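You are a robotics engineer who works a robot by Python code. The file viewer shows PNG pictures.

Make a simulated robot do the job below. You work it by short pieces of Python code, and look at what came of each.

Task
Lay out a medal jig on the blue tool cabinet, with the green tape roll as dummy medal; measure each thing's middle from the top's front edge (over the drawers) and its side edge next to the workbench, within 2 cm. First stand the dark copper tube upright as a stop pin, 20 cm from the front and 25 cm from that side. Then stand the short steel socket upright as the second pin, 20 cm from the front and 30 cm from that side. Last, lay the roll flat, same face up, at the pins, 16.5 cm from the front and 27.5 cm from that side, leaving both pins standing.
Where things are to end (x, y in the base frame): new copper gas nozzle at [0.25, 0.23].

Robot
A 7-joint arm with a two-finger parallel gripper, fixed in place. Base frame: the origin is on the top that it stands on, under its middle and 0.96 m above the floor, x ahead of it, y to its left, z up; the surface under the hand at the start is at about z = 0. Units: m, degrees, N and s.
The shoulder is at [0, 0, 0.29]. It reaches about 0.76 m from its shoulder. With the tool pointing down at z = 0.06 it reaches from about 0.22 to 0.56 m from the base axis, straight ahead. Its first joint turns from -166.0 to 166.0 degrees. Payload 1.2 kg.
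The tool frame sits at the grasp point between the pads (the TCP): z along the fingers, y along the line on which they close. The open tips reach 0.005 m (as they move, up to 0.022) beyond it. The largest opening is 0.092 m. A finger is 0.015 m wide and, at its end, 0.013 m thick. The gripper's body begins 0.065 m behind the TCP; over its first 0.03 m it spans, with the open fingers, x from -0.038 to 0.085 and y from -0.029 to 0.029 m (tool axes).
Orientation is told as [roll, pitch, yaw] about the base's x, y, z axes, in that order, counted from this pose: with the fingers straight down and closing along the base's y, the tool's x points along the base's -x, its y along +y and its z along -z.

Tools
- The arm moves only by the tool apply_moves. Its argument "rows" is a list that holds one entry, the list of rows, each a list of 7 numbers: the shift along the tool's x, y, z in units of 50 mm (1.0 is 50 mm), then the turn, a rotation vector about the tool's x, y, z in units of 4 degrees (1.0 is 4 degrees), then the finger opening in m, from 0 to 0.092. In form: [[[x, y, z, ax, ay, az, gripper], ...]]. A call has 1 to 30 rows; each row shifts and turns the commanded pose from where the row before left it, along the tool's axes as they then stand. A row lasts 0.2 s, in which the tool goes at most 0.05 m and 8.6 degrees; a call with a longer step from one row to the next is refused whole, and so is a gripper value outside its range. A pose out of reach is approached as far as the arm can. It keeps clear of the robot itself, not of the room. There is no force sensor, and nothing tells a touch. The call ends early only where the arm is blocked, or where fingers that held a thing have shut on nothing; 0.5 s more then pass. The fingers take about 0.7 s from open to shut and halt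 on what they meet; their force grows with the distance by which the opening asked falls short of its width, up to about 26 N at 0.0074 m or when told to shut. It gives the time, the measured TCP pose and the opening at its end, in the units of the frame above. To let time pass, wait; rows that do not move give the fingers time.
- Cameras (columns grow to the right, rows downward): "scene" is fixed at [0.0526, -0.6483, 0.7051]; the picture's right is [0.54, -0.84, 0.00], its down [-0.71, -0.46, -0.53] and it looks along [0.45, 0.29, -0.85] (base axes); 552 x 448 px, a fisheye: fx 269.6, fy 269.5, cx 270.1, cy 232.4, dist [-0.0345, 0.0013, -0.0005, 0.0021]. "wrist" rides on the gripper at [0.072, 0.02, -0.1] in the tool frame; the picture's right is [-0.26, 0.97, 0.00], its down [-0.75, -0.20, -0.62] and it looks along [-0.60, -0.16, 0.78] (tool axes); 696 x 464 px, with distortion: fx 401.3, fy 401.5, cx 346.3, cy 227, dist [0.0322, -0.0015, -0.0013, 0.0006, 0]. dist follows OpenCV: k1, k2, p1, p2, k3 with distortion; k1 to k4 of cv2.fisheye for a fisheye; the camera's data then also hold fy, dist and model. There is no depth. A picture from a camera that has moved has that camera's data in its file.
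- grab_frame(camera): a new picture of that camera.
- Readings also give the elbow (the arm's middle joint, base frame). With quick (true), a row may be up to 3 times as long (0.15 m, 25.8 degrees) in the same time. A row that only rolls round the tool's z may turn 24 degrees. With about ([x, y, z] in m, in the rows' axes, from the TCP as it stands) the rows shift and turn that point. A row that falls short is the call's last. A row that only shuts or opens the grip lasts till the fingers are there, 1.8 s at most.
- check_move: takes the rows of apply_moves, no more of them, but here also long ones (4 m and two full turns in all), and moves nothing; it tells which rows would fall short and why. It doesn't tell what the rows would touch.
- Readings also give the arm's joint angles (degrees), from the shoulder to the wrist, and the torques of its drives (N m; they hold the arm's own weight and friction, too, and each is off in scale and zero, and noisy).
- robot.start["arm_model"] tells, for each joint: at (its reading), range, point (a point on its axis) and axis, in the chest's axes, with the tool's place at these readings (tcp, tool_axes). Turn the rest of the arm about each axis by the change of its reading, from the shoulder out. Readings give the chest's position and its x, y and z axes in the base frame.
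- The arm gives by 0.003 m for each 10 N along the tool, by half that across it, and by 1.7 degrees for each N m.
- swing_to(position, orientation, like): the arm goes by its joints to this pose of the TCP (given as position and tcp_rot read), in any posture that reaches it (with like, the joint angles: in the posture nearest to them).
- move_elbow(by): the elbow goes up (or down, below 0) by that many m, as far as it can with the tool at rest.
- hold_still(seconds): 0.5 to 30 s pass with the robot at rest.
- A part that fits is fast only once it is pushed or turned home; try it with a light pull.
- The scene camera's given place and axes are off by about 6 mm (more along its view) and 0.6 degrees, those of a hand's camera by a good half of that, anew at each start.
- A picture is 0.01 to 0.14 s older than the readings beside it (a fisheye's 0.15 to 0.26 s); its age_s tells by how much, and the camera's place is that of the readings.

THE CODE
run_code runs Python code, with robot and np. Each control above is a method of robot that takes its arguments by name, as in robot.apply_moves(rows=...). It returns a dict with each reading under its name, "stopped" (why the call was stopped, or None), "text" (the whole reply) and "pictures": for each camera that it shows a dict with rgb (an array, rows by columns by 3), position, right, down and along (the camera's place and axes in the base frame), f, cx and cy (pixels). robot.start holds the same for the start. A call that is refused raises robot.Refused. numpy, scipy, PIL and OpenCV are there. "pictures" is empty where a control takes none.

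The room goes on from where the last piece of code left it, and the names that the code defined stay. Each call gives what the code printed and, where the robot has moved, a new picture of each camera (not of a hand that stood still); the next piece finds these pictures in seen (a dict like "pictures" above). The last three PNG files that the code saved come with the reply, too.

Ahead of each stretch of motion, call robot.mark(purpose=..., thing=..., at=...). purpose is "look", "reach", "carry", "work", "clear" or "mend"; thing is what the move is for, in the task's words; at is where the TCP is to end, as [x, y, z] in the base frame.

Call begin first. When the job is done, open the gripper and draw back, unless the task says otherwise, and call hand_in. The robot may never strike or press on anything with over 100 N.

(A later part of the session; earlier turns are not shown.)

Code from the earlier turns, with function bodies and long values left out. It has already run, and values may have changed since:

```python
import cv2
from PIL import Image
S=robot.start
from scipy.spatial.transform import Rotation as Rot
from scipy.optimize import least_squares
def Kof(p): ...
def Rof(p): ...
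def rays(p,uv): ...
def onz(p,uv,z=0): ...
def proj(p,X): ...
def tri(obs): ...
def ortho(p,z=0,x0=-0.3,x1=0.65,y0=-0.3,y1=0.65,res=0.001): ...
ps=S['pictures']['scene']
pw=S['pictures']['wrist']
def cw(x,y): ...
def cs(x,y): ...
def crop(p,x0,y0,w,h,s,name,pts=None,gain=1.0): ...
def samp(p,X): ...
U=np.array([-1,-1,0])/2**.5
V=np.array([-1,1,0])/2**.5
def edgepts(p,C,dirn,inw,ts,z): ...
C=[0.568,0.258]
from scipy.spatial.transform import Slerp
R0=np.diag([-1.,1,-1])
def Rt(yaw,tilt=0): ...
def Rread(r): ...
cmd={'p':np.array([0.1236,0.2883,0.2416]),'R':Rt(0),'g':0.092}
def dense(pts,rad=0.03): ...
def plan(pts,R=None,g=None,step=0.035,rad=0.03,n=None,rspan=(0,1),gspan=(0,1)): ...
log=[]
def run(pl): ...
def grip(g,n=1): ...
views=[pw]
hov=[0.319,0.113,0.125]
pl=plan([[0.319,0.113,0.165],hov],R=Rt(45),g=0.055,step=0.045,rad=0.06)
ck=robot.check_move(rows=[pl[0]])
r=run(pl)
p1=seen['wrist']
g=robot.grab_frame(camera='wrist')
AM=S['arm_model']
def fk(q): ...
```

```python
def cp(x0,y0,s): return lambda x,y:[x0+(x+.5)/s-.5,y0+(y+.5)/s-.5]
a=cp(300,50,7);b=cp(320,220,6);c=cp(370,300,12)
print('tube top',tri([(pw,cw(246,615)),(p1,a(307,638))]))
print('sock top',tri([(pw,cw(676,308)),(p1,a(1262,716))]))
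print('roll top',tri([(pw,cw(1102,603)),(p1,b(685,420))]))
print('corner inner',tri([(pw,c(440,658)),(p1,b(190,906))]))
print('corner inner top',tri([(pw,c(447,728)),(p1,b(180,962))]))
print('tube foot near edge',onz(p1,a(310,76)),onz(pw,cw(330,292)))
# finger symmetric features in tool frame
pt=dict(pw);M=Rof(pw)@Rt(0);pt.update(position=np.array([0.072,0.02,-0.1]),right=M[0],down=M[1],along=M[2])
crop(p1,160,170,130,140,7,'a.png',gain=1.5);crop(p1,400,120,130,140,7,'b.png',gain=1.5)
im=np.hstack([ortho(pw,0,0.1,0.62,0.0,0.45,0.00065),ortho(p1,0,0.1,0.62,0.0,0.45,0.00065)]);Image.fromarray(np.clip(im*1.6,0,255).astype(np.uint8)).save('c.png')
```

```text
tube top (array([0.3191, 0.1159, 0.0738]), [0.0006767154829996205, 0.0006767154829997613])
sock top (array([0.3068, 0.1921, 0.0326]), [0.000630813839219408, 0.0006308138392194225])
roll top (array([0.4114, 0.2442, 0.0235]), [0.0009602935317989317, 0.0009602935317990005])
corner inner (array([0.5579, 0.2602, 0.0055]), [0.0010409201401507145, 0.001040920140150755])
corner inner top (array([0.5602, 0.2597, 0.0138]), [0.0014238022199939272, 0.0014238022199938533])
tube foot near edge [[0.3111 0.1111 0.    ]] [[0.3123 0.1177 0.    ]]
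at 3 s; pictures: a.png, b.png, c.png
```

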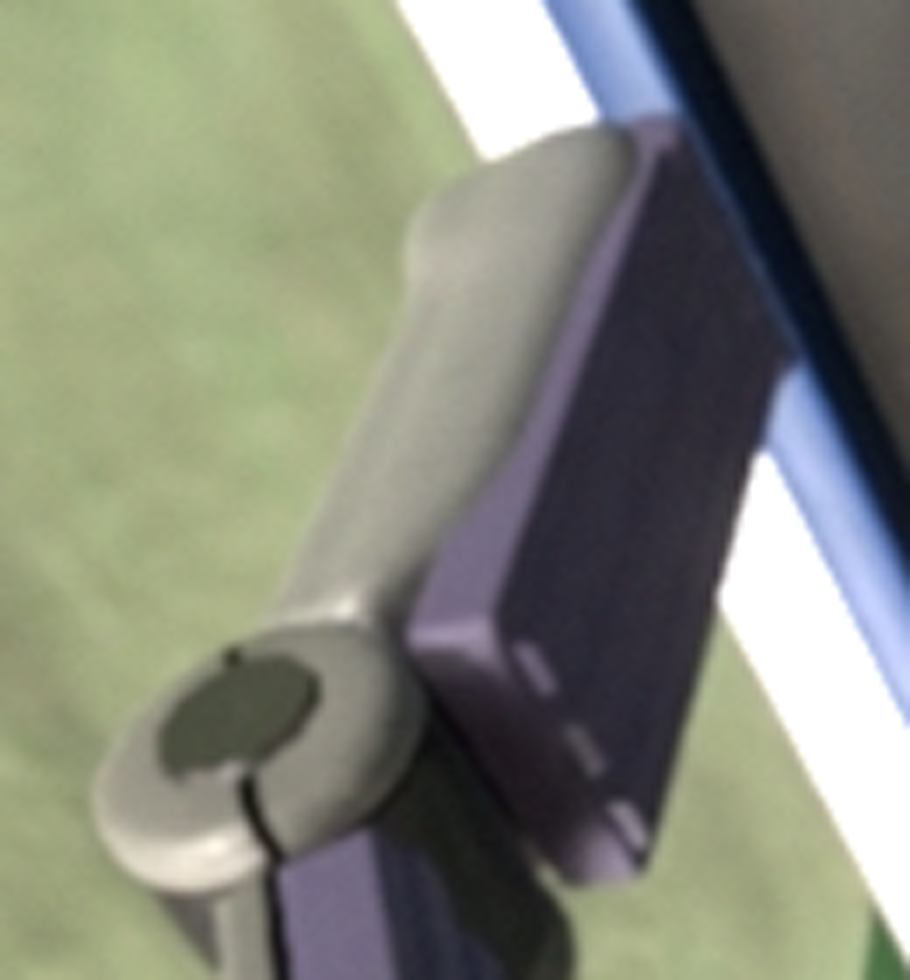

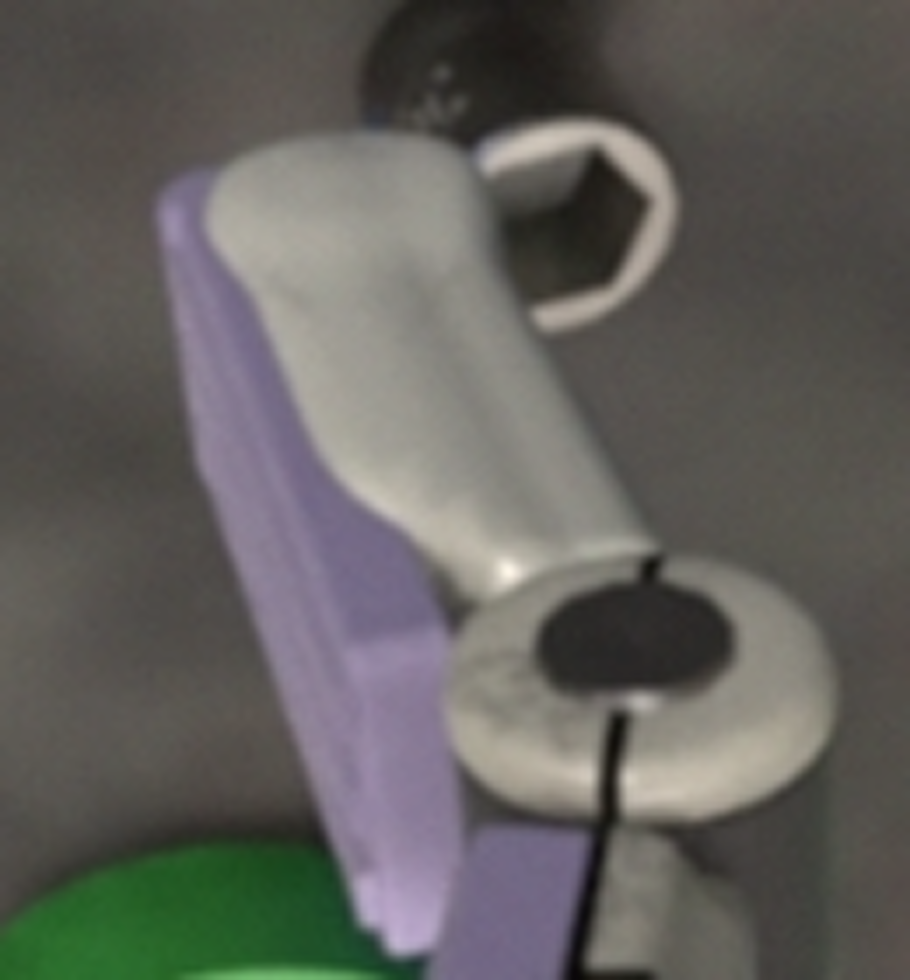

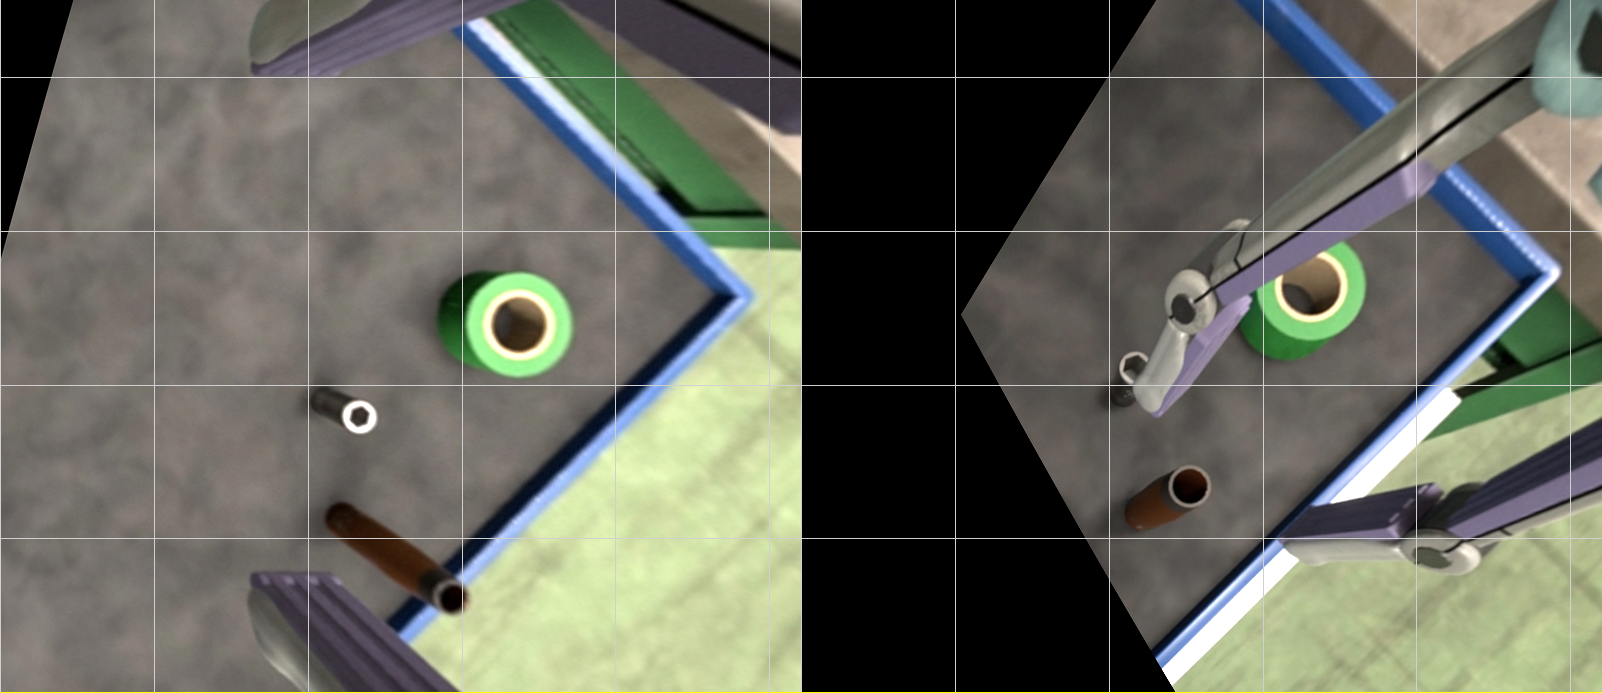

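```python
def pair(ul,ur,w):
    dl=rays(pt,ul)[0];dr=rays(pt,ur)[0]
    t=np.linalg.lstsq(np.c_[-dl,dr],np.array([0,w,0]),rcond=None)[0]
    return pt['position']+dl*t[0],pt['position']+dr*t[1]
la=cp(160,170,7);rb=cp(400,120,7);h2=cp(0,0,2)
print('tip near',pair(la(682,124),rb(158,205),0.0545))
print('tip far',pair(la(800,355),rb(200,465),0.0545))
print('pad top near',pair(la(497,630),rb(345,650),0.0545))
print('pad top far',pair(la(645,870),rb(383,945),0.0545))
print('open tip near',pair(h2(386,447),h2(1002,308),0.092))
print('open tip far',pair(h2(428,515),h2(1004,395),0.092))
# hinge caps: same x, separations differ by 0.0375
for w in (0.066,0.070,0.074,0.078):
    print(w,pair(la(240,715),rb(635,640),w),pair(h2(205,658),h2(1229,463),w+0.0375))
print(onz(p1,[a(150,638),a(464,638)],0.0738), onz(p1,[a(135,440),a(480,440)],0.052))
```

```text
tip near (array([ 0.0098, -0.0273,  0.0115]), array([0.0095, 0.0272, 0.0114]))
tip far (array([-0.005 , -0.0273,  0.0122]), array([-0.0049,  0.0272,  0.0122]))
pad top near (array([ 0.0126, -0.0262, -0.0263]), array([ 0.0129,  0.0283, -0.026 ]))
pad top far (array([-0.0007, -0.0263, -0.0261]), array([-0.0006,  0.0282, -0.026 ]))
open tip near (array([ 0.0105, -0.0456, -0.0025]), array([ 0.0103,  0.0464, -0.0026]))
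open tip far (array([-0.0039, -0.0457, -0.0028]), array([-0.0041,  0.0463, -0.0029]))
0.066 (array([ 0.018 , -0.0306, -0.0346]), array([ 0.018 ,  0.0354, -0.0347])) (array([ 0.0161, -0.05  , -0.045 ]), array([ 0.0162,  0.0535, -0.0448]))
0.07 (array([ 0.0147, -0.0337, -0.0307]), array([ 0.0147,  0.0363, -0.0307])) (array([ 0.0139, -0.0527, -0.0429]), array([ 0.014 ,  0.0548, -0.0427]))
0.074 (array([ 0.0115, -0.0368, -0.0267]), array([ 0.0114,  0.0372, -0.0267])) (array([ 0.0117, -0.0554, -0.0407]), array([ 0.0119,  0.0561, -0.0406]))
0.078 (array([ 0.0082, -0.0398, -0.0227]), array([ 0.0081,  0.0382, -0.0228])) (array([ 0.0096, -0.0582, -0.0386]), array([ 0.0097,  0.0573, -0.0384]))
[[0.3244 0.1082 0.0738]
 [0.3152 0.1243 0.0738]] [[0.3228 0.1051 0.052 ]
 [0.3118 0.1243 0.052 ]]
at 3 s; pictures: none, as the robot has not moved
```

```python
tgt=cmd['p']+cmd['R']@np.array([-0.002,-0.0007,0]);tgt[2]=0.043
r=run(plan([tgt],step=0.03,g=0.046))
```

```text
stopped None t 4.4 pos [0.3195, 0.1131, 0.0414] cmd [0.3209 0.1139 0.043 ] rot [0.0, 0.1, 45.0] open 0.0449 
  q [-35.4, 45.3, -22.2, 116.8, -16.5, 19.5, -20.0] tau [-0.13, -7.25, -1.33, -1.99, 0.14, 0.03, -0.03]
at 4 s; pictures: scene, wrist
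```

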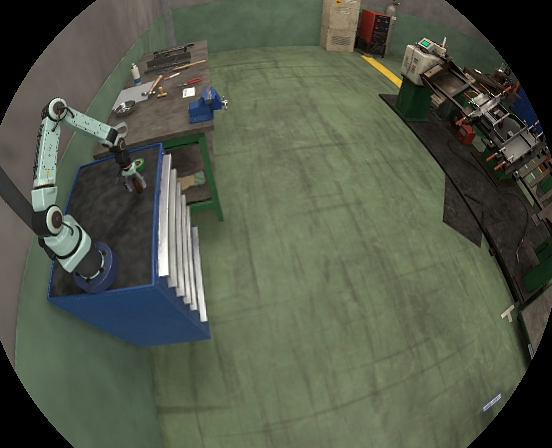

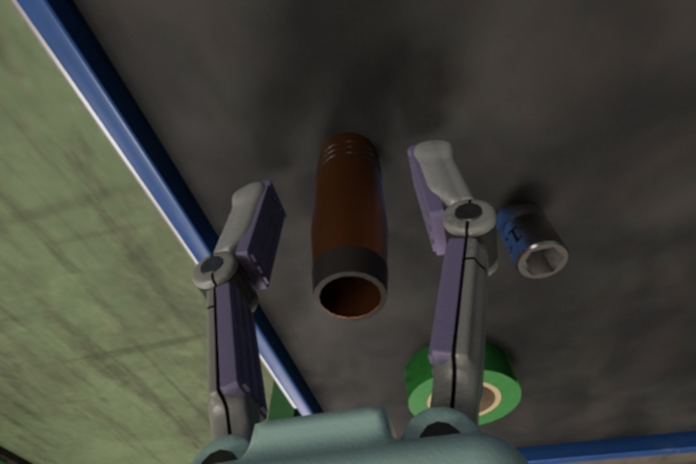

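```python
p2=seen['wrist'];views.append(p2)
def caminfo(p): print('cam',p['position'],'in cmd tool',cmd['R'].T@(p['position']-cmd['p']),'rot err',np.degrees(Rot.from_matrix(cmd['R'].T@Rof(p).T@Rof(pt)).as_rotvec()))
caminfo(p2)
print('tube top',tri([(p1,a(307,638)),(p2,[350,295.5])]),tri([(pw,cw(246,615)),(p1,a(307,638)),(p2,[350,295.5])]))
print('sock top',tri([(pw,cw(676,308)),(p1,a(1262,716)),(p2,[542.5,259.5])]))
for z in(-0.03,-0.032,-0.034): print(onz(pt,[350,295.5],z))
print(onz(pt,[348,132],0.039))
crop(p2,290,120,300,210,5,'a.png',gain=1.6)
```

```text
cam [0.2536 0.0778 0.1421] in cmd tool [ 0.0731  0.0221 -0.0991] rot err [-0.0932  0.1516 -0.0245]
tube top (array([0.3198, 0.1166, 0.0734]), [0.00031668134631431514, 0.00031668134631433867]) (array([0.3188, 0.1161, 0.0742]), [0.0007319253496366085, 0.0007067699141530075, 0.0003074547017449758])
sock top (array([0.3067, 0.1921, 0.0325]), [0.00048128713328513147, 0.000788049462023932, 0.0003313941852000524])
[[-0.0041  0.0004 -0.03  ]]
[[-0.002   0.0009 -0.032 ]]
[[ 0.0002  0.0015 -0.034 ]]
[[0.0082 0.0034 0.039 ]]
at 4 s; pictures: a.png
```

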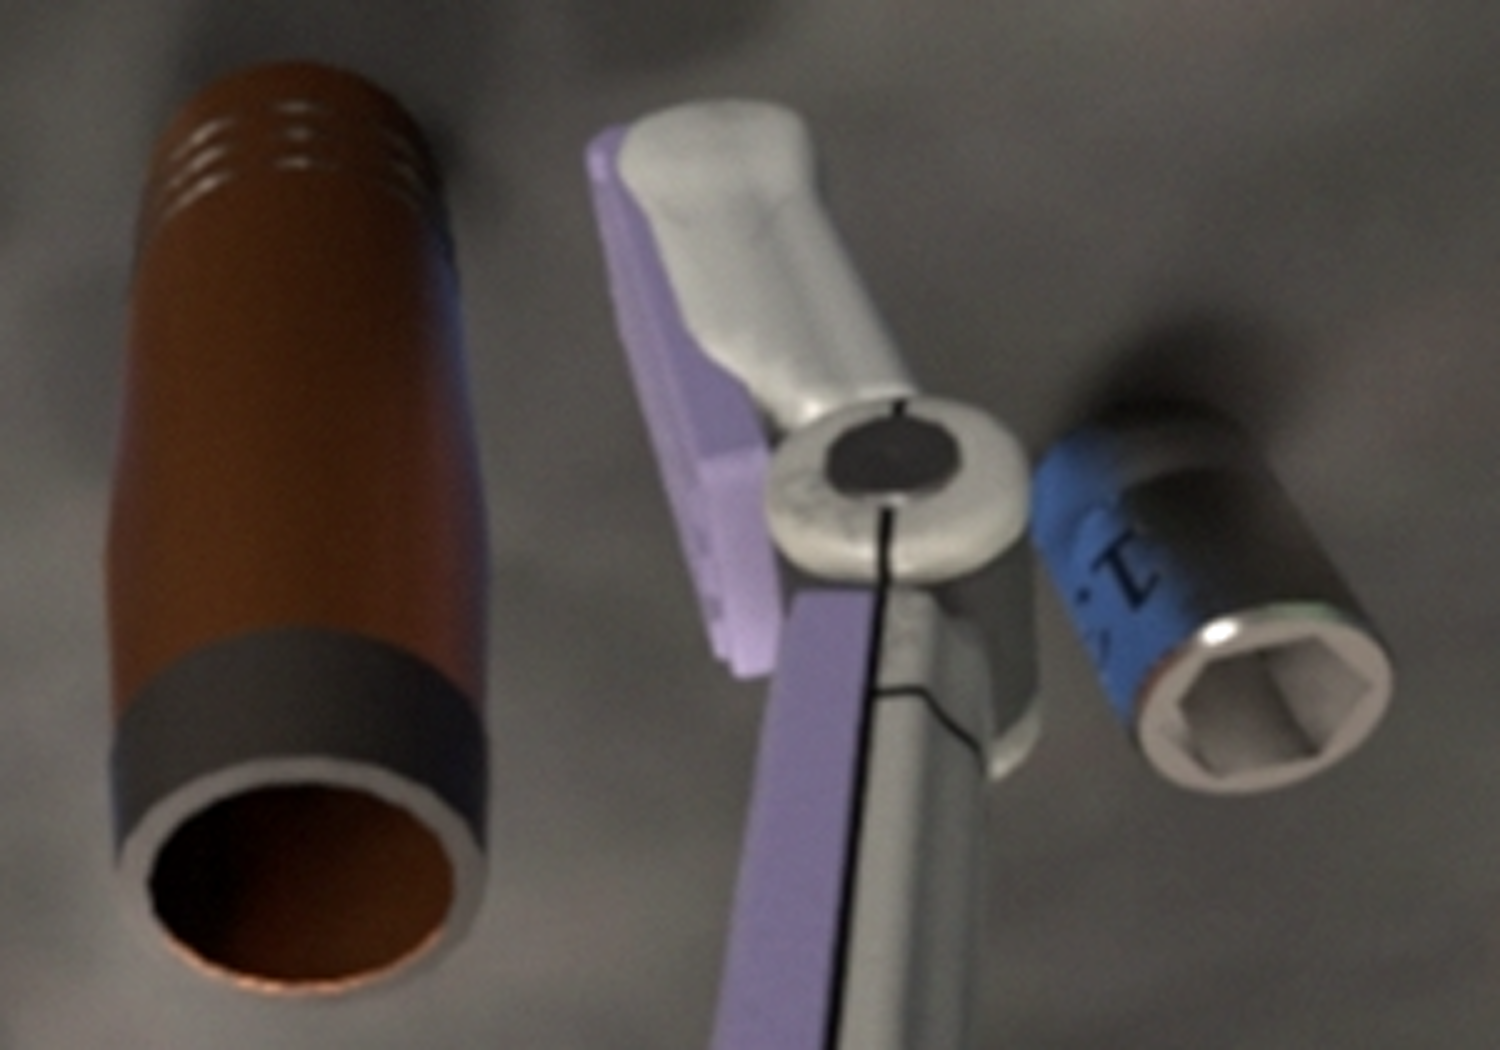

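```python
d=np.array([-0.002,0.0005,0])
rows=[[*(d/0.05),0,0,0,0.036],[0,0,0,0,0,0,0.014]]
r=run(([list(map(float,x)) for x in rows],{'p':cmd['p']+cmd['R']@d,'g':0.014}))
```

```text
stopped None t 5.5 pos [0.3219, 0.1142, 0.0428] cmd [0.322  0.1157 0.043 ] rot [0.0, 0.2, 45.0] open 0.0238 
  q [-35.3, 45.4, -22.1, 116.1, -16.5, 20.1, -19.8] tau [-0.28, -7.28, -1.16, -1.73, 0.12, -0.08, -0.01]
at 6 s; pictures: scene, wrist
```

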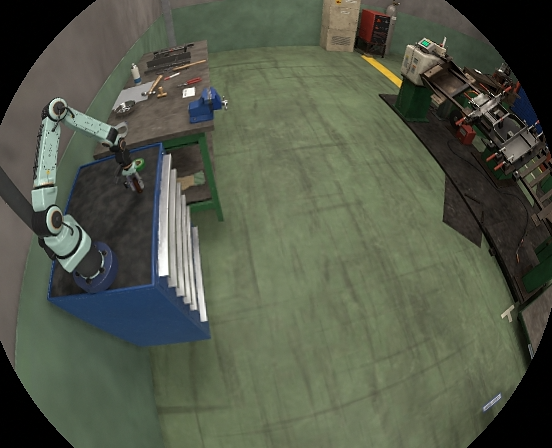

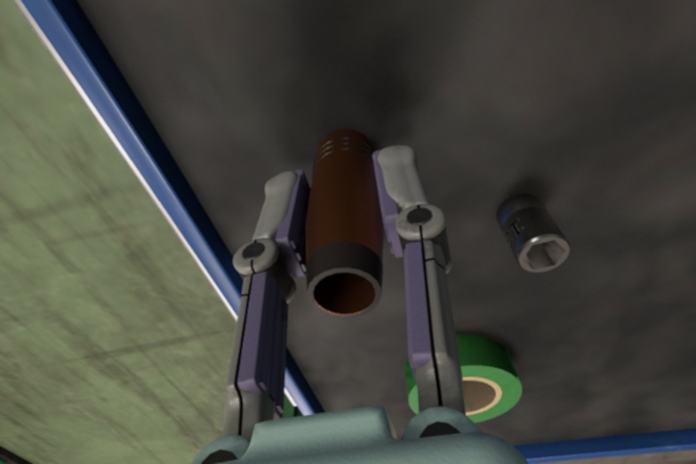

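```python
p3=robot.grab_frame(camera='wrist')['pictures']['wrist'];views.append(p3);caminfo(p3)
crop(p3,230,115,230,210,5,'a.png',gain=1.7)
print(np.abs(cv2.GaussianBlur(p3['rgb'].astype(float)-seen['wrist']['rgb'],(0,0),2)).max())
C=[0.570,0.260]
for nm,p in(('w0',pw),('w1',p1),('w2',p2)):
  for z in (0.015,0.004):
    k=1 if z>0.01 else 2
    for e,dd,ii in(('front',U,V),('side',V,U)):
        E=edgepts(p,C,dd,ii,np.arange(0.04,0.44,0.04),z)
        if len(E): print(nm,'outer' if k==1 else 'inner',e,E[:,k])
print(tri([(pw,cw(676,308)),(p2,[542.5,259.5]),(p3,[544,253])]))
```

```text
cam [0.2562 0.0778 0.1443] in cmd tool [ 0.0733  0.0197 -0.1013] rot err [ 0.003   0.082  -0.0101]
16.74104416309382
w0 outer front [0.0004 0.0006 0.0006 0.001  0.0016 0.0016 0.0028 0.0016]
w0 outer side [ 0.001  -0.0046  0.001   0.0022  0.0028  0.003  -0.0058 -0.0018]
w0 inner front [0.007  0.0072 0.0078 0.0076 0.0076 0.0076 0.0018 0.0086]
w0 inner side [0.0104 0.0098 0.0096 0.01   0.0098 0.0096 0.0098 0.0096]
w1 outer front [-0.003  -0.0008 -0.0002 -0.03   -0.021  -0.      0.0004  0.0004]
w1 outer side [-0.0042 -0.0044 -0.0042 -0.0042 -0.004  -0.0042]
w1 inner front [0.0066 0.007  0.0072 0.0072 0.0078 0.008  0.0082 0.0086]
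w1 inner side [0.0062 0.0058 0.0066 0.007  0.0058 0.0062]
w2 outer front [-0.0006 -0.0224 -0.0068  0.0018  0.002 ]
w2 outer side [ 0.027  -0.0014 -0.001  -0.001 ]
w2 inner front [0.0088 0.009  0.009  0.0294 0.0096 0.0098]
w2 inner side [0.0358 0.0276 0.0074 0.0074 0.007 ]
(array([0.3068, 0.1919, 0.0325]), [0.00043262557584049455, 0.00041184320316434966, 0.0007968451145153399])
at 6 s; pictures: a.png
```

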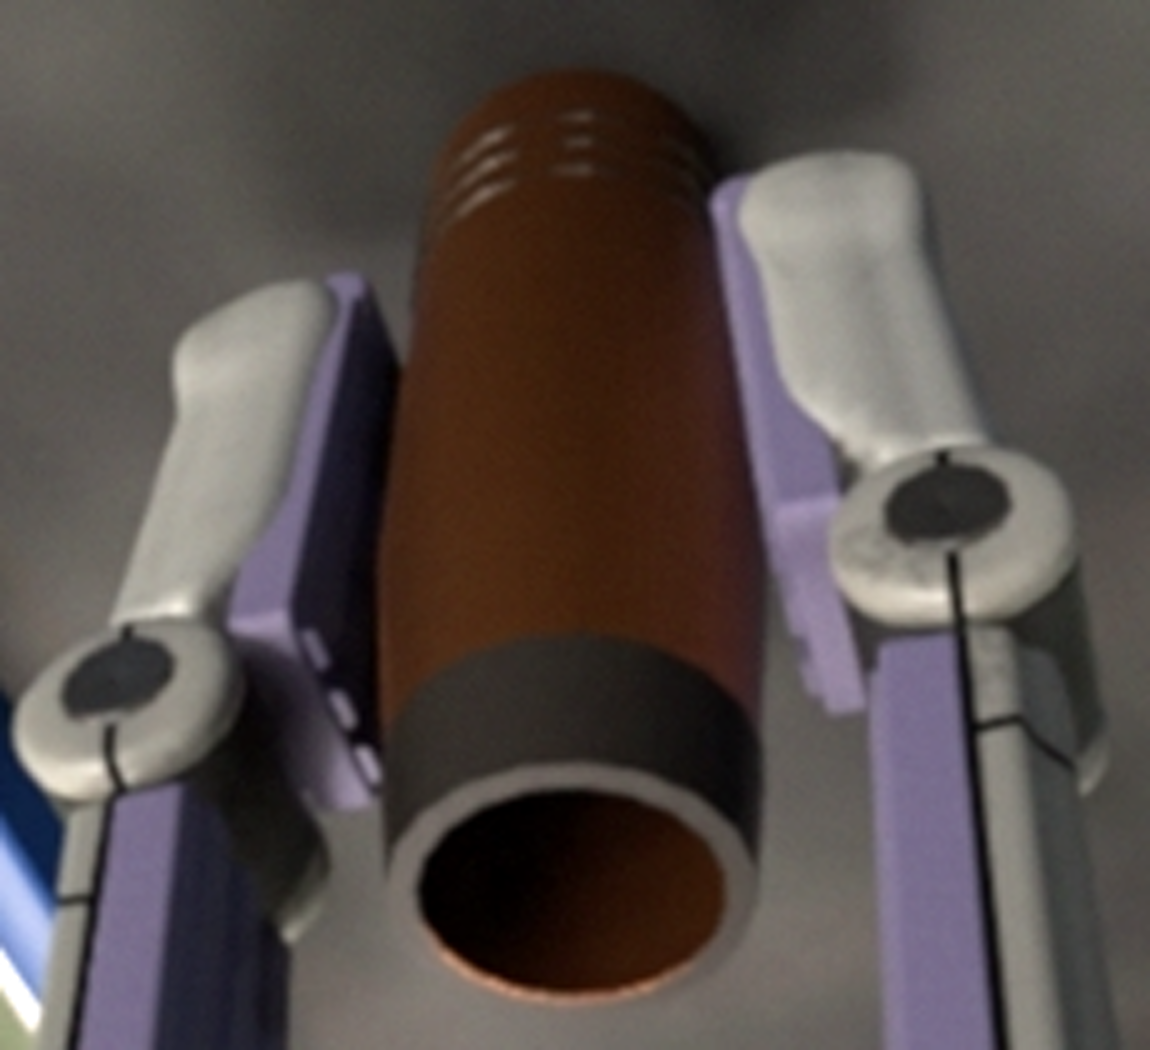

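```python
def chain(*fs):
    sv=dict(cmd);rows=[]
    for f in fs:
        rr,e=f();rows+=rr;cmd.update(e)
    end=dict(cmd);cmd.update(sv);return rows,end
T=np.array([0.2515,0.227,0.0427])
x,y,_=cmd['p']
pl=chain(lambda:plan([[x,y,0.10],[T[0],T[1],0.10],[T[0],T[1],0.050]],step=0.032,rad=0.03),lambda:plan([T],n=3))
print(len(pl[0]),robot.check_move(rows=[pl[0]])['text'])
robot.mark(purpose='carry',thing='dark copper tube',at=T.tolist())
r=run(pl)
```

```text
13 every row is in reach
stopped stopped in row 12: the arm was blocked; the commanded pose is now the measured one t 8.3 pos [0.2547, 0.2299, 0.0647] cmd [0.2515 0.227  0.0427] rot [-0.1, -0.2, 44.9] open 0.0219 
  q [-51.7, 40.0, -13.5, 116.9, -9.3, 23.3, 0.2] tau [-0.22, -6.97, -0.36, -2.17, -0.08, 0.08, -0.05]
at 8 s; pictures: scene, wrist
```

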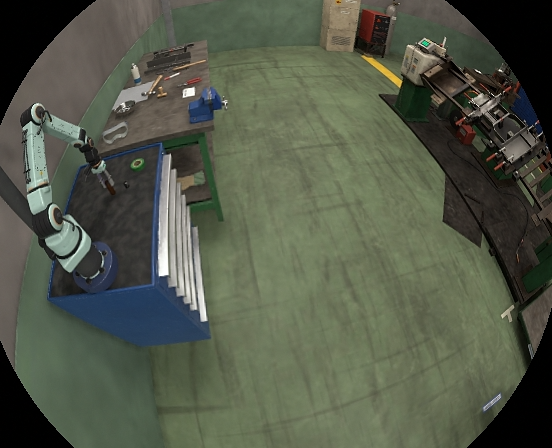

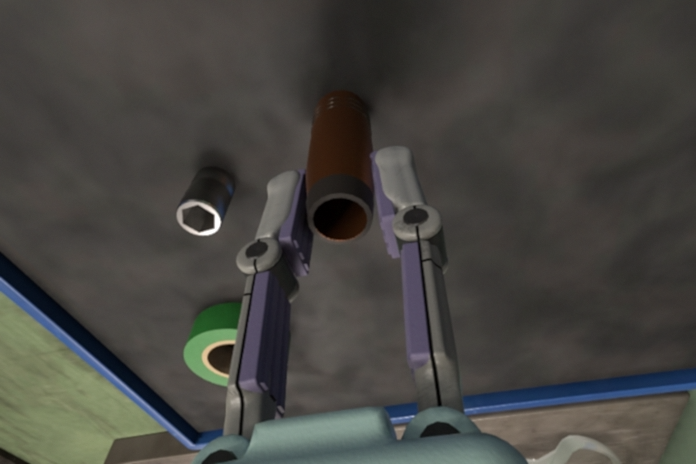

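```python
print(r['text'])
cmd['p']=np.array(r['position']);cmd['R']=Rread(r)
p4=robot.grab_frame(camera='wrist')['pictures']['wrist'];views.append(p4);caminfo(p4)
crop(p4,230,75,230,210,5,'a.png',gain=1.9)
s4=robot.grab_frame(camera='scene')['pictures']['scene'];crop(s4,75,140,80,70,14,'b.png',gain=1.6)
print(tri([(pw,cw(676,308)),(p2,[542.5,259.5]),(p3,[544,253]),(p4,[199,218])]))
```

```text
time: 8.3
position: [0.2547, 0.2299, 0.0647]
tcp_rot: [-0.1, -0.2, 44.9]
opening: 0.0219
joint angles: [-51.7, 40.0, -13.5, 116.9, -9.3, 23.3, 0.2]
joint torques: [-0.22, -6.97, -0.36, -2.17, -0.08, 0.08, -0.05]
elbow: [0.1345, 0.16, 0.4937]
joints allow a turn about the tool's z of: [180.0, -180.0]
chest position: [-0.0002, -0.0001, 0.2895]
chest axes: [[1.0, 0.0, 0.0], [0.0, 1.0, 0.0], [0.0, 0.0, 1.0]]
stopped in row 12: the arm was blocked; the commanded pose is now the measured one
cam [0.188  0.1938 0.1651] in cmd tool [ 0.0724  0.0213 -0.1007] rot err [-0.0029 -0.2071 -0.0245]
(array([0.3068, 0.1917, 0.0327]), [0.0006151775935773566, 0.0005439550316393322, 0.0006528209826149061, 0.0005015944290678965])
at 8 s; pictures: a.png, b.png
```

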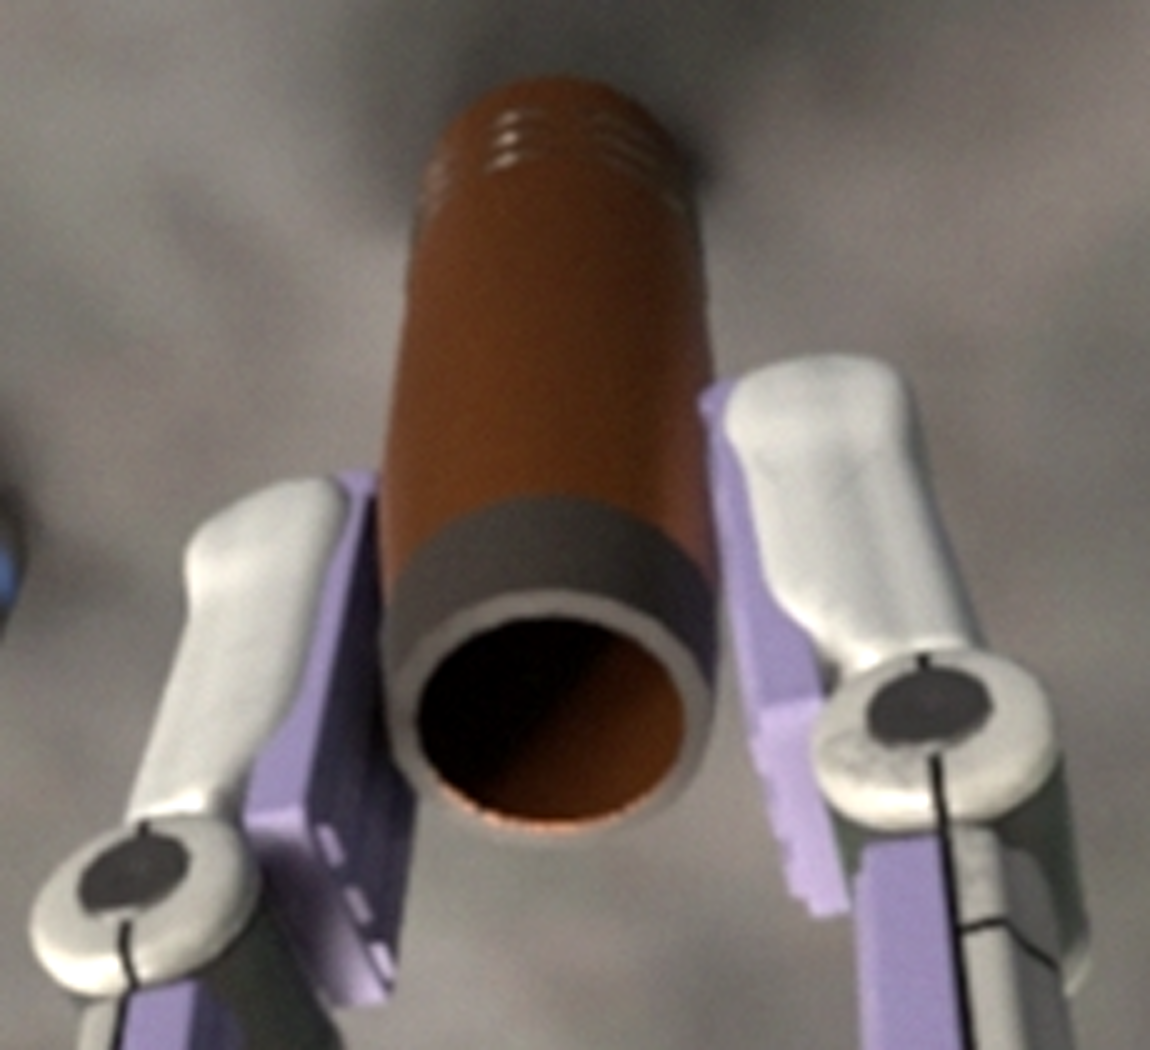

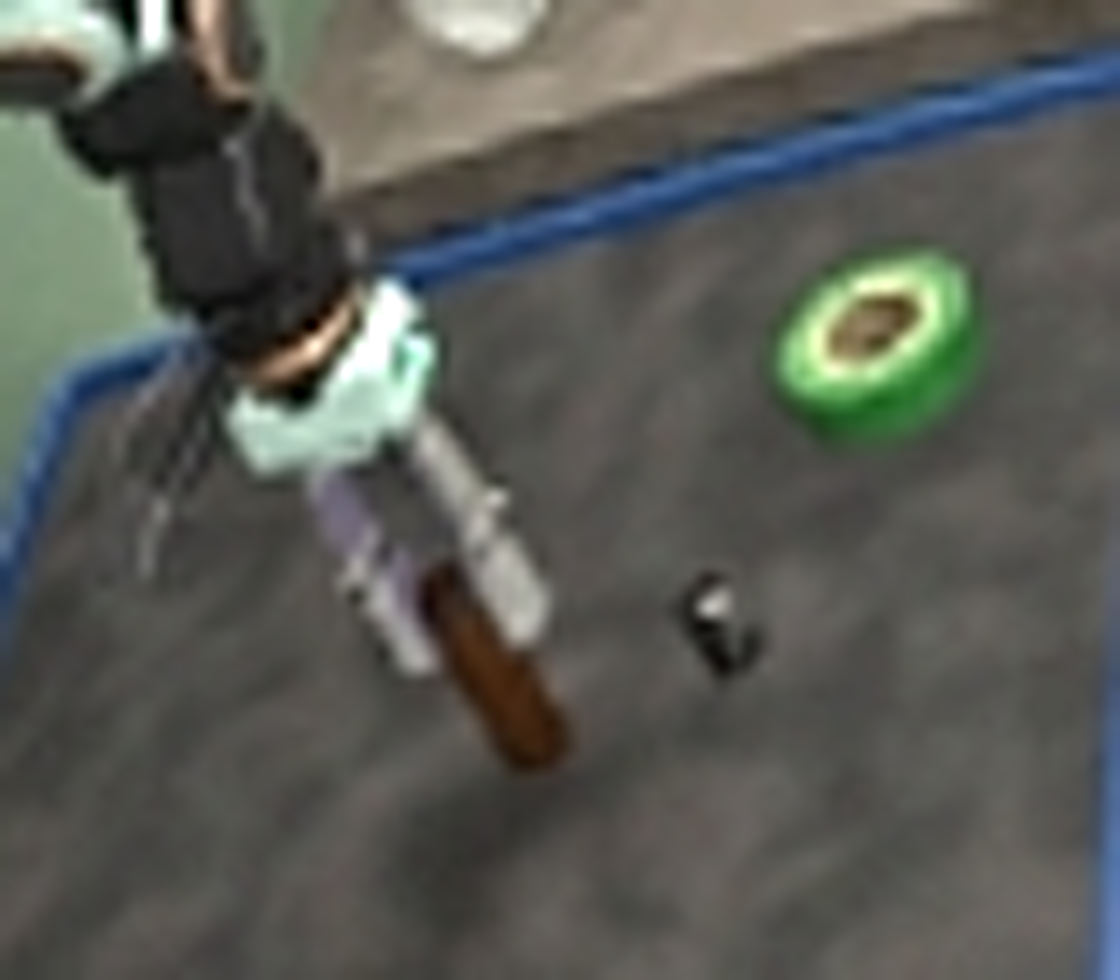

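```python
def circ(c,r,ax=(0,0,1),n=60):
    ax=np.array(ax,float);ax/=np.linalg.norm(ax);e1=np.cross(ax,[0,1,0]);e1/=np.linalg.norm(e1);e2=np.cross(ax,e1)
    t=np.linspace(0,2*np.pi,n,endpoint=False);return np.array(c)+r*(np.cos(t)[:,None]*e1+np.sin(t)[:,None]*e2)
def avgframe(cam,n=4):
    ps_=[robot.grab_frame(camera=cam)['pictures'][cam] for _ in range(n)];q=dict(ps_[-1]);q['rgb']=np.mean([x['rgb'] for x in ps_],0).round().astype(np.uint8);return q
def ringedge(p,c,r0,r1,sign=1,angs=range(0,360,8),asp=0.8):
    g=cv2.GaussianBlur(p['rgb'].astype(np.float32)[:,:,1:].mean(2),(0,0),0.5);out=[]
    for A in np.radians(list(angs)):
        s=np.arange(r0,r1,0.1);xs=(c[0]+s*np.cos(A)).astype(np.float32);ys=(c[1]+asp*s*np.sin(A)).astype(np.float32)
        from scipy.ndimage import map_coordinates
        v=map_coordinates(g,[ys,xs],order=3);i=np.argmax(sign*np.gradient(v));out.append((xs[i],ys[i]))
    return np.array(out)
e2=ringedge(p2,(350.3,296.5),22,36,asp=0.68);e3=ringedge(p3,(344.5,292.5),22,36,asp=0.68);e4=ringedge(p4,(340,218.3),18,31,asp=0.78);e1=ringedge(p1,(343.3,141),12,21,asp=0.92)
def fitc(P):
    f=lambda x:np.hypot(P[:,0]-x[0],P[:,1]-x[1])-x[2]
    s=least_squares(f,[P[:,0].mean(),P[:,1].mean(),0.01],loss='soft_l1',f_scale=1e-4);return s.x,np.std(s.fun)
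np.set_printoptions(precision=5)
print('p1',fitc(onz(p1,e1,0.0738)));print('p2',fitc(onz(p2,e2,0.0738)));print('p3',fitc(onz(p3,e3,0.0738)))
print('tool p2',fitc(onz(pt,e2,-0.0315)),'p3',fitc(onz(pt,e3,-0.0315)))
for z in(-0.008,-0.012,-0.016,-0.02): print('tool p4',z,fitc(onz(pt,e4,z)),'foot edge',onz(pt,cp(230,75,5)(560,74),z+0.070))
print('foot edge p3',onz(pt,cp(230,115,5)(578,70),-0.0315+0.070))
crop(p4,300,80,90,175,6,'a.png',pts=e4,gain=2)
```

```text
p1 (array([0.32006, 0.11631, 0.00751]), np.float64(5.828892657911298e-05))
p2 (array([0.31974, 0.11691, 0.00758]), np.float64(7.964360951203256e-05))
p3 (array([0.3244 , 0.11625, 0.00785]), np.float64(7.196047947994741e-05))
tool p2 (array([-0.00306,  0.00062,  0.00764]), np.float64(7.353574385850613e-05)) p3 (array([-0.00148, -0.00048,  0.00765]), np.float64(6.744345248064379e-05))
tool p4 -0.008 (array([ 0.0042 , -0.00031,  0.00764]), np.float64(8.942883420441461e-05)) foot edge [[0.01616 0.00291 0.062  ]]
tool p4 -0.012 (array([0.00715, 0.00057, 0.00731]), np.float64(8.55303619571337e-05)) foot edge [[0.01753 0.00333 0.058  ]]
tool p4 -0.016 (array([0.0101 , 0.00145, 0.00697]), np.float64(8.16329739445573e-05)) foot edge [[0.01891 0.00375 0.054  ]]
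tool p4 -0.02 (array([0.01305, 0.00234, 0.00664]), np.float64(7.773670874241498e-05)) foot edge [[0.02029 0.00417 0.05   ]]
foot edge p3 [[0.01002 0.0028  0.0385 ]]
at 8 s; pictures: a.png
```

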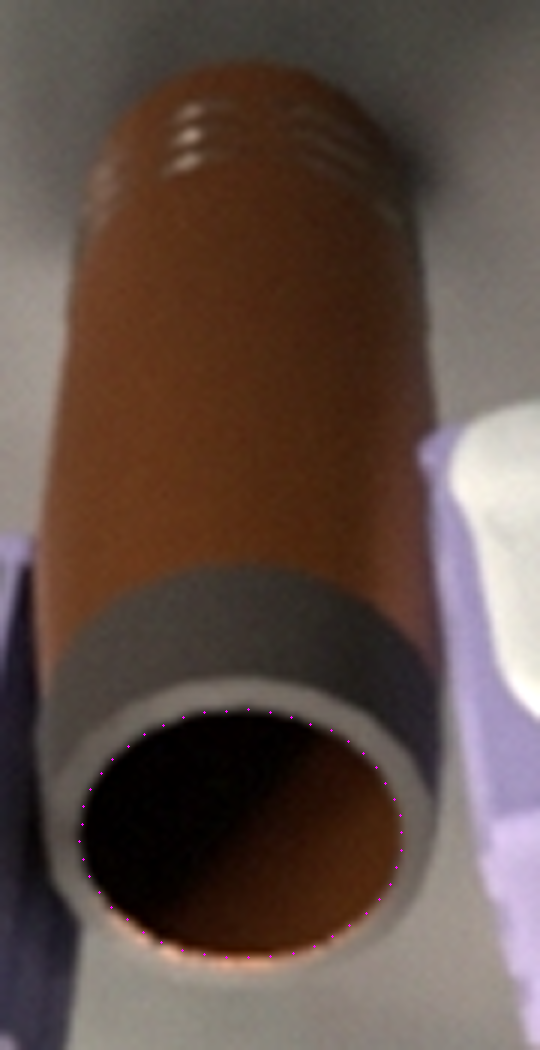

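```python
robot.mark(purpose='clear',thing='dark copper tube',at=[float(cmd['p'][0]),float(cmd['p'][1]),0.115])
r=grip(0.046)
```

```text
stopped None t 9.0 pos [0.2546, 0.23, 0.0645] cmd [0.2547 0.2299 0.0647] rot [-0.1, -0.2, 44.9] open 0.0463 
  q [-51.7, 40.0, -13.4, 116.9, -9.3, 23.3, 0.2] tau [-0.26, -7.37, -0.75, -2.16, 0.12, 0.02, -0.01]
at 9 s; pictures: scene, wrist
```

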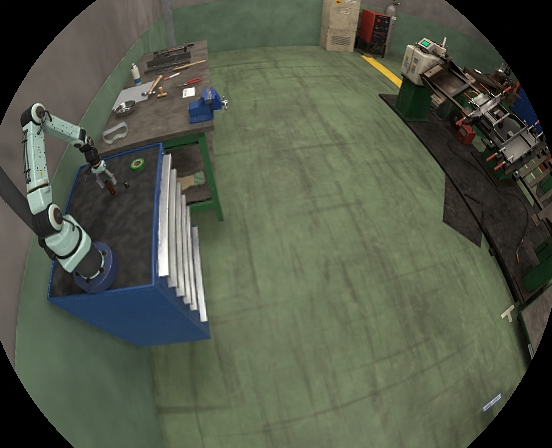

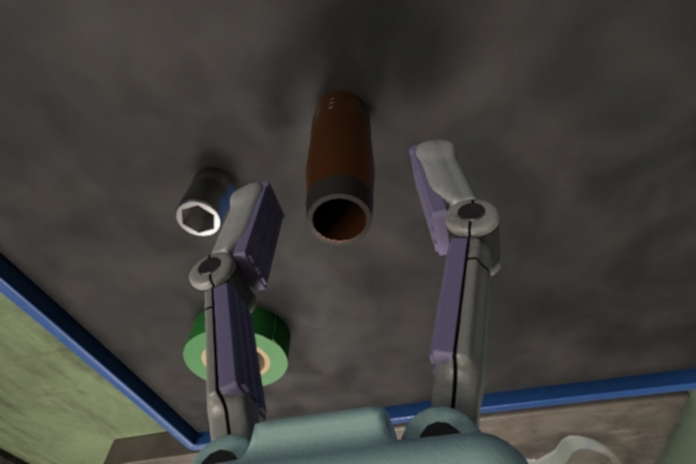

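```python
p5=seen['wrist'];views.append(p5)
print('tube',fitc(onz(p5,ringedge(p5,(340,218.3),18,31,asp=0.78),0.0738)))
x,y,_=cmd['p'];G=np.array([0.3088,0.1927,0.029])
pl=chain(lambda:plan([[x,y,0.122],[G[0],G[1],0.122],[G[0],G[1],0.045]],R=Rt(45),g=0.040,step=0.028,rad=0.02,gspan=(0.4,0.6)),lambda:plan([G],n=2))
print(len(pl[0]),robot.check_move(rows=[pl[0]])['text'])
robot.mark(purpose='reach',thing='short steel socket',at=G.tolist())
r=run(pl)
```

```text
tube (array([0.25088, 0.22757, 0.00764]), np.float64(6.996301282008781e-05))
11 every row is in reach
stopped None t 11.8 pos [0.3083, 0.1944, 0.029] cmd [0.3088 0.1927 0.029 ] rot [0.0, -0.2, 45.0] open 0.0398 
  q [-42.5, 48.7, -15.1, 110.3, -12.2, 21.4, -8.0] tau [0.02, -7.46, -0.73, -2.41, 0.04, -0.09, 0.0]
at 12 s; pictures: scene, wrist
```

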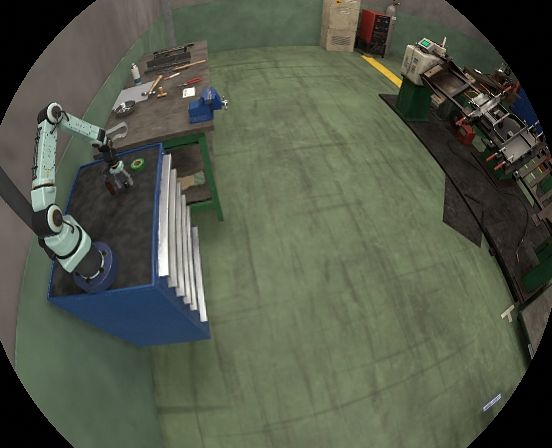

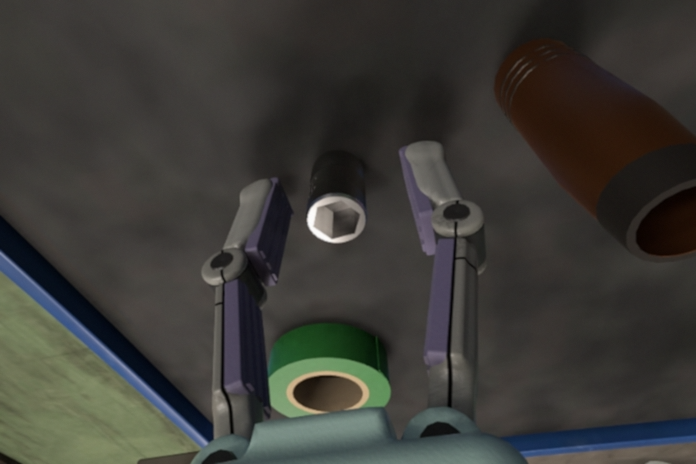

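```python
p6=seen['wrist'];views.append(p6);caminfo(p6)
X,res=tri([(p2,[542.5,259.5]),(p3,[544,253]),(p4,[199,218]),(p6,[336,219.5])]);print(X,res)
off=onz(pt,[336,219.5],p6['position'][2]-0.1-X[2])[0];print('socket in tool',off)
if abs(off[1])<0.002 and abs(off[0]-0.0015)<0.003:
    r=grip(0.0,2)
```

```text
cam [0.2426 0.1565 0.1284] in cmd tool [ 0.07241  0.02121 -0.0994 ] rot err [ 0.03955 -0.26085  0.00896]
[0.30697 0.1911  0.03347] [0.001006796750475132, 0.00019912742544178977, 0.0005709888415066514, 0.001130868592421813]
socket in tool [ 0.00231 -0.00205 -0.00507]
at 12 s; pictures: none, as the robot has not moved
```

```python
d=np.array([0.0,-0.0013,0])
rows=[[*(d/0.05),0,0,0,0.030],[0,0,0,0,0,0,0.0],[0,0,0,0,0,0,0.0],[0,0,0,0,0,0,0.0]]
r=run(([list(map(float,x)) for x in rows],{'p':cmd['p']+cmd['R']@d,'g':0.0}))
```

```text
stopped None t 12.8 pos [0.3099, 0.1925, 0.028] cmd [0.30972 0.19178 0.029  ] rot [0.0, -0.3, 45.0] open 0.0189 
  q [-42.2, 48.6, -15.2, 110.3, -12.3, 21.5, -8.3] tau [-0.4, -7.97, -0.93, -2.17, 0.11, 0.01, 0.02]
at 13 s; pictures: scene, wrist
```

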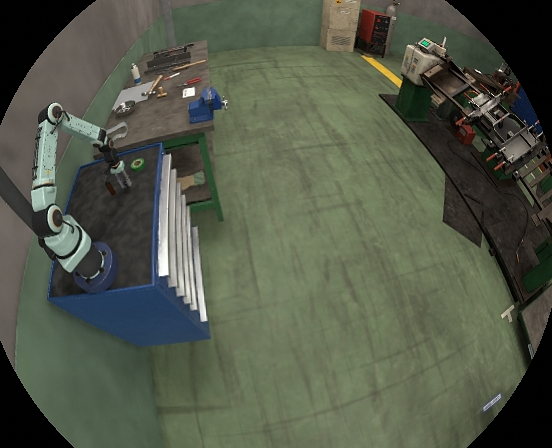

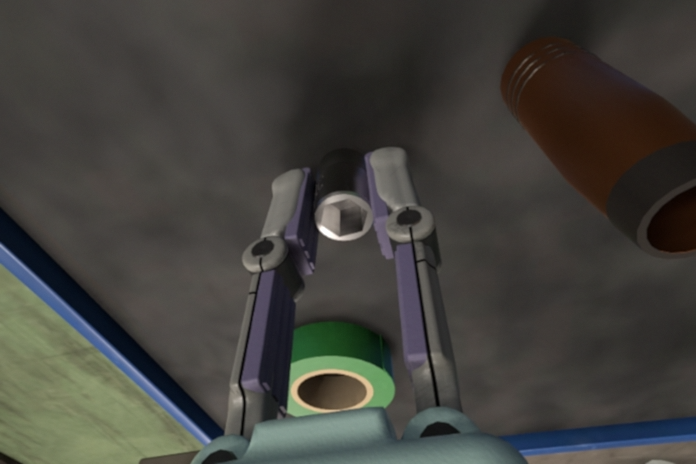

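```python
p7=seen['wrist'];views.append(p7);caminfo(p7)
x,y,_=cmd['p'];T2=np.array([0.2175,0.1928,0.0287])
pl=plan([[x,y,0.062],[0.262,0.150,0.066],[T2[0],T2[1],0.062],[T2[0],T2[1],0.043]],step=0.024,rad=0.03)
print(len(pl[0]),robot.check_move(rows=[pl[0]])['text'])
robot.mark(purpose='carry',thing='short steel socket',at=T2.tolist())
r=run(pl)
```

```text
cam [0.2424 0.1555 0.1293] in cmd tool [ 0.07326  0.02195 -0.1003 ] rot err [ 0.00368 -0.24767  0.11068]
9 every row is in reach
stopped None t 15.1 pos [0.2164, 0.1925, 0.0426] cmd [0.2175 0.1928 0.043 ] rot [0.0, -0.2, 45.0] open 0.0189 
  q [-51.6, 39.6, -13.2, 129.4, -8.6, 11.5, -1.8] tau [0.0, -5.88, -0.62, -1.97, 0.03, -0.1, 0.0]
at 15 s; pictures: scene, wrist
```

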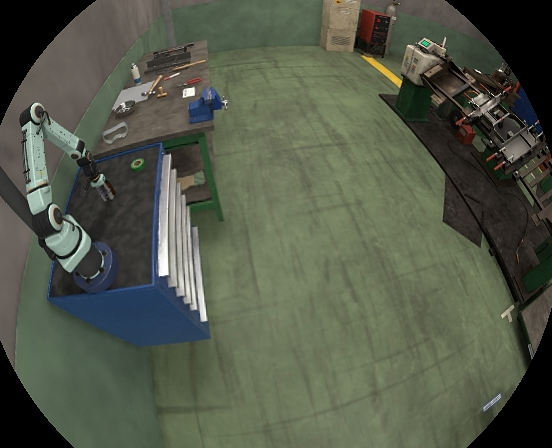

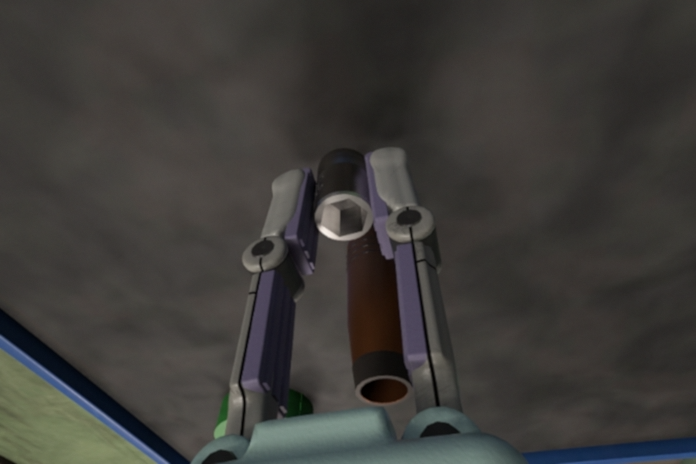

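```python
p8=seen['wrist'];views.append(p8);caminfo(p8)
print('tube',onz(p8,[382.5,390],0.0738),'socket',onz(p8,[344,217],0.033+p8['position'][2]-p7['position'][2]))
T2=np.array([0.218,0.193,0.0286])
r=run(plan([T2],n=4))
if r['stopped'] is None and r['position'][2]<0.0305:
    robot.mark(purpose='clear',thing='short steel socket',at=[0.218,0.193,0.125])
    r=grip(0.042)
```

```text
cam [0.1517 0.1558 0.143 ] in cmd tool [ 0.07269  0.02036 -0.1    ] rot err [ 0.01024 -0.19756  0.05416]
tube [[0.25349 0.22776 0.0738 ]] socket [[0.21592 0.19185 0.0467 ]]
stopped None t 16.4 pos [0.2204, 0.1931, 0.0282] cmd [0.218  0.193  0.0286] rot [0.0, -0.3, 45.0] open 0.0189 
  q [-51.1, 42.7, -12.8, 128.2, -8.8, 9.4, -1.8] tau [-0.05, -6.14, -0.77, -1.7, 0.15, -0.09, 0.04]
stopped None t 16.9 pos [0.2204, 0.1931, 0.0281] cmd [0.218  0.193  0.0286] rot [0.0, -0.3, 45.0] open 0.042 
  q [-51.1, 42.7, -12.8, 128.2, -8.8, 9.4, -1.8] tau [-0.31, -6.78, -0.91, -1.21, 0.12, 0.04, 0.01]
at 17 s; pictures: scene, wrist
```

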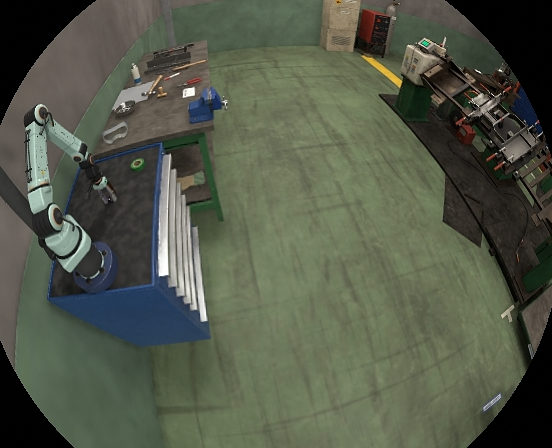

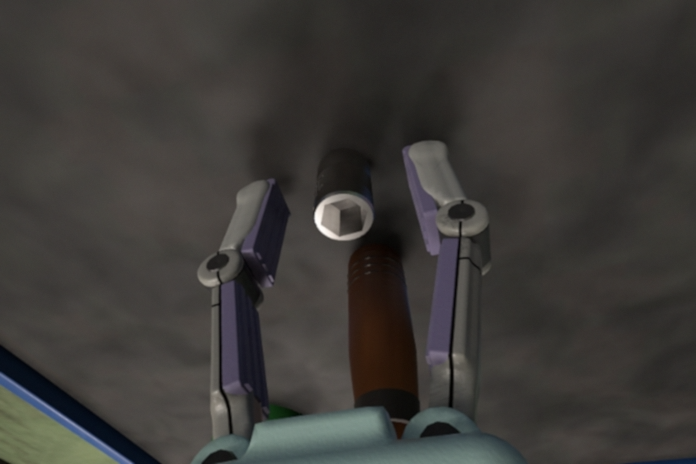

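```python
p9=seen['wrist'];views.append(p9);caminfo(p9)
print('socket',onz(p9,[344,217],0.033))
from scipy.ndimage import map_coordinates
def sampf(p,X):
    u=proj(p,X);return np.stack([map_coordinates(cv2.GaussianBlur(p['rgb'][:,:,k].astype(np.float32),(0,0),0.6),[u[:,1],u[:,0]],order=1) for k in range(3)],-1)
def rollfit(p,c,z):
    A=np.radians(np.arange(0,360,5));s=np.arange(0.012,0.042,0.0001)
    X=np.stack([c[0]+np.outer(np.cos(A),s),c[1]+np.outer(np.sin(A),s),np.full((len(A),len(s)),z)],-1)
    I=sampf(p,X.reshape(-1,3)).reshape(len(A),len(s),3)
    mid=I[:,np.argmin(abs(s-0.026))];ok=mid[:,1]>1.3*mid[:,0];ref=np.median(mid[ok],0)
    inn=[];out=[]
    for i in range(len(A)):
        m=np.linalg.norm(I[i]-ref,axis=1)<0.3*np.linalg.norm(ref);m&=I[i,:,1]>1.2*I[i,:,0]
        k=np.argmin(abs(s-0.026))
        if not m[k]: continue
        j0=k;j1=k
        while j0>0 and m[j0]: j0-=1
        while j1<len(s)-1 and m[j1]: j1+=1
        if 0.010<s[j1]-s[j0]<0.0135: inn.append(X[i,j0]);out.append(X[i,j1])
    return len(inn),fitc(np.array(inn))[0],fitc(np.array(out))[0]
for nm,p in(('pw',pw),('p1',p1),('p3',p3),('p5',p5),('p6',p6),('p7',p7)):
    try: print(nm,rollfit(p,(0.4114,0.2442),0.023))
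    except Exception as e: print(nm,e)
R3=Rt(-45,15)
G3=np.array([0.412,0.244,0.012])-0.0103*R3[:,2];print(G3)
x,y,_=cmd['p']
pl=chain(lambda:plan([[x,y,0.135],[G3[0],G3[1],0.125],[G3[0],G3[1],0.038]],R=R3,g=0.086,step=0.035,rad=0.035,rspan=(0.2,0.92),gspan=(0.4,0.8)),lambda:plan([G3],n=2))
print(len(pl[0]),np.linalg.norm(np.array(pl[0])[:,3:6],axis=1).max()*4,robot.check_move(rows=[pl[0]])['text'])
```

```text
cam [0.153  0.1568 0.1288] in cmd tool [ 0.07156  0.02036 -0.1002 ] rot err [-0.0888  -0.29715  0.14488]
socket [[0.21701 0.19284 0.033  ]]
pw (47, array([0.41148, 0.24371, 0.02152]), array([0.41153, 0.24365, 0.03188]))
p1 (46, array([0.41296, 0.2458 , 0.0216 ]), array([0.4132, 0.2458, 0.0321]))
p3 (34, array([0.41553, 0.24643, 0.02206]), array([0.41548, 0.24691, 0.03262]))
p5 (27, array([0.41446, 0.24473, 0.0216 ]), array([0.41457, 0.24461, 0.0319 ]))
p6 (35, array([0.41476, 0.24398, 0.02157]), array([0.41498, 0.24416, 0.032  ]))
p7 (28, array([0.41389, 0.24443, 0.02186]), array([0.41414, 0.24463, 0.03236]))
[0.41389 0.24211 0.02195]
24 7.7370401668862865 every row is in reach
at 17 s; pictures: scene, wrist
```

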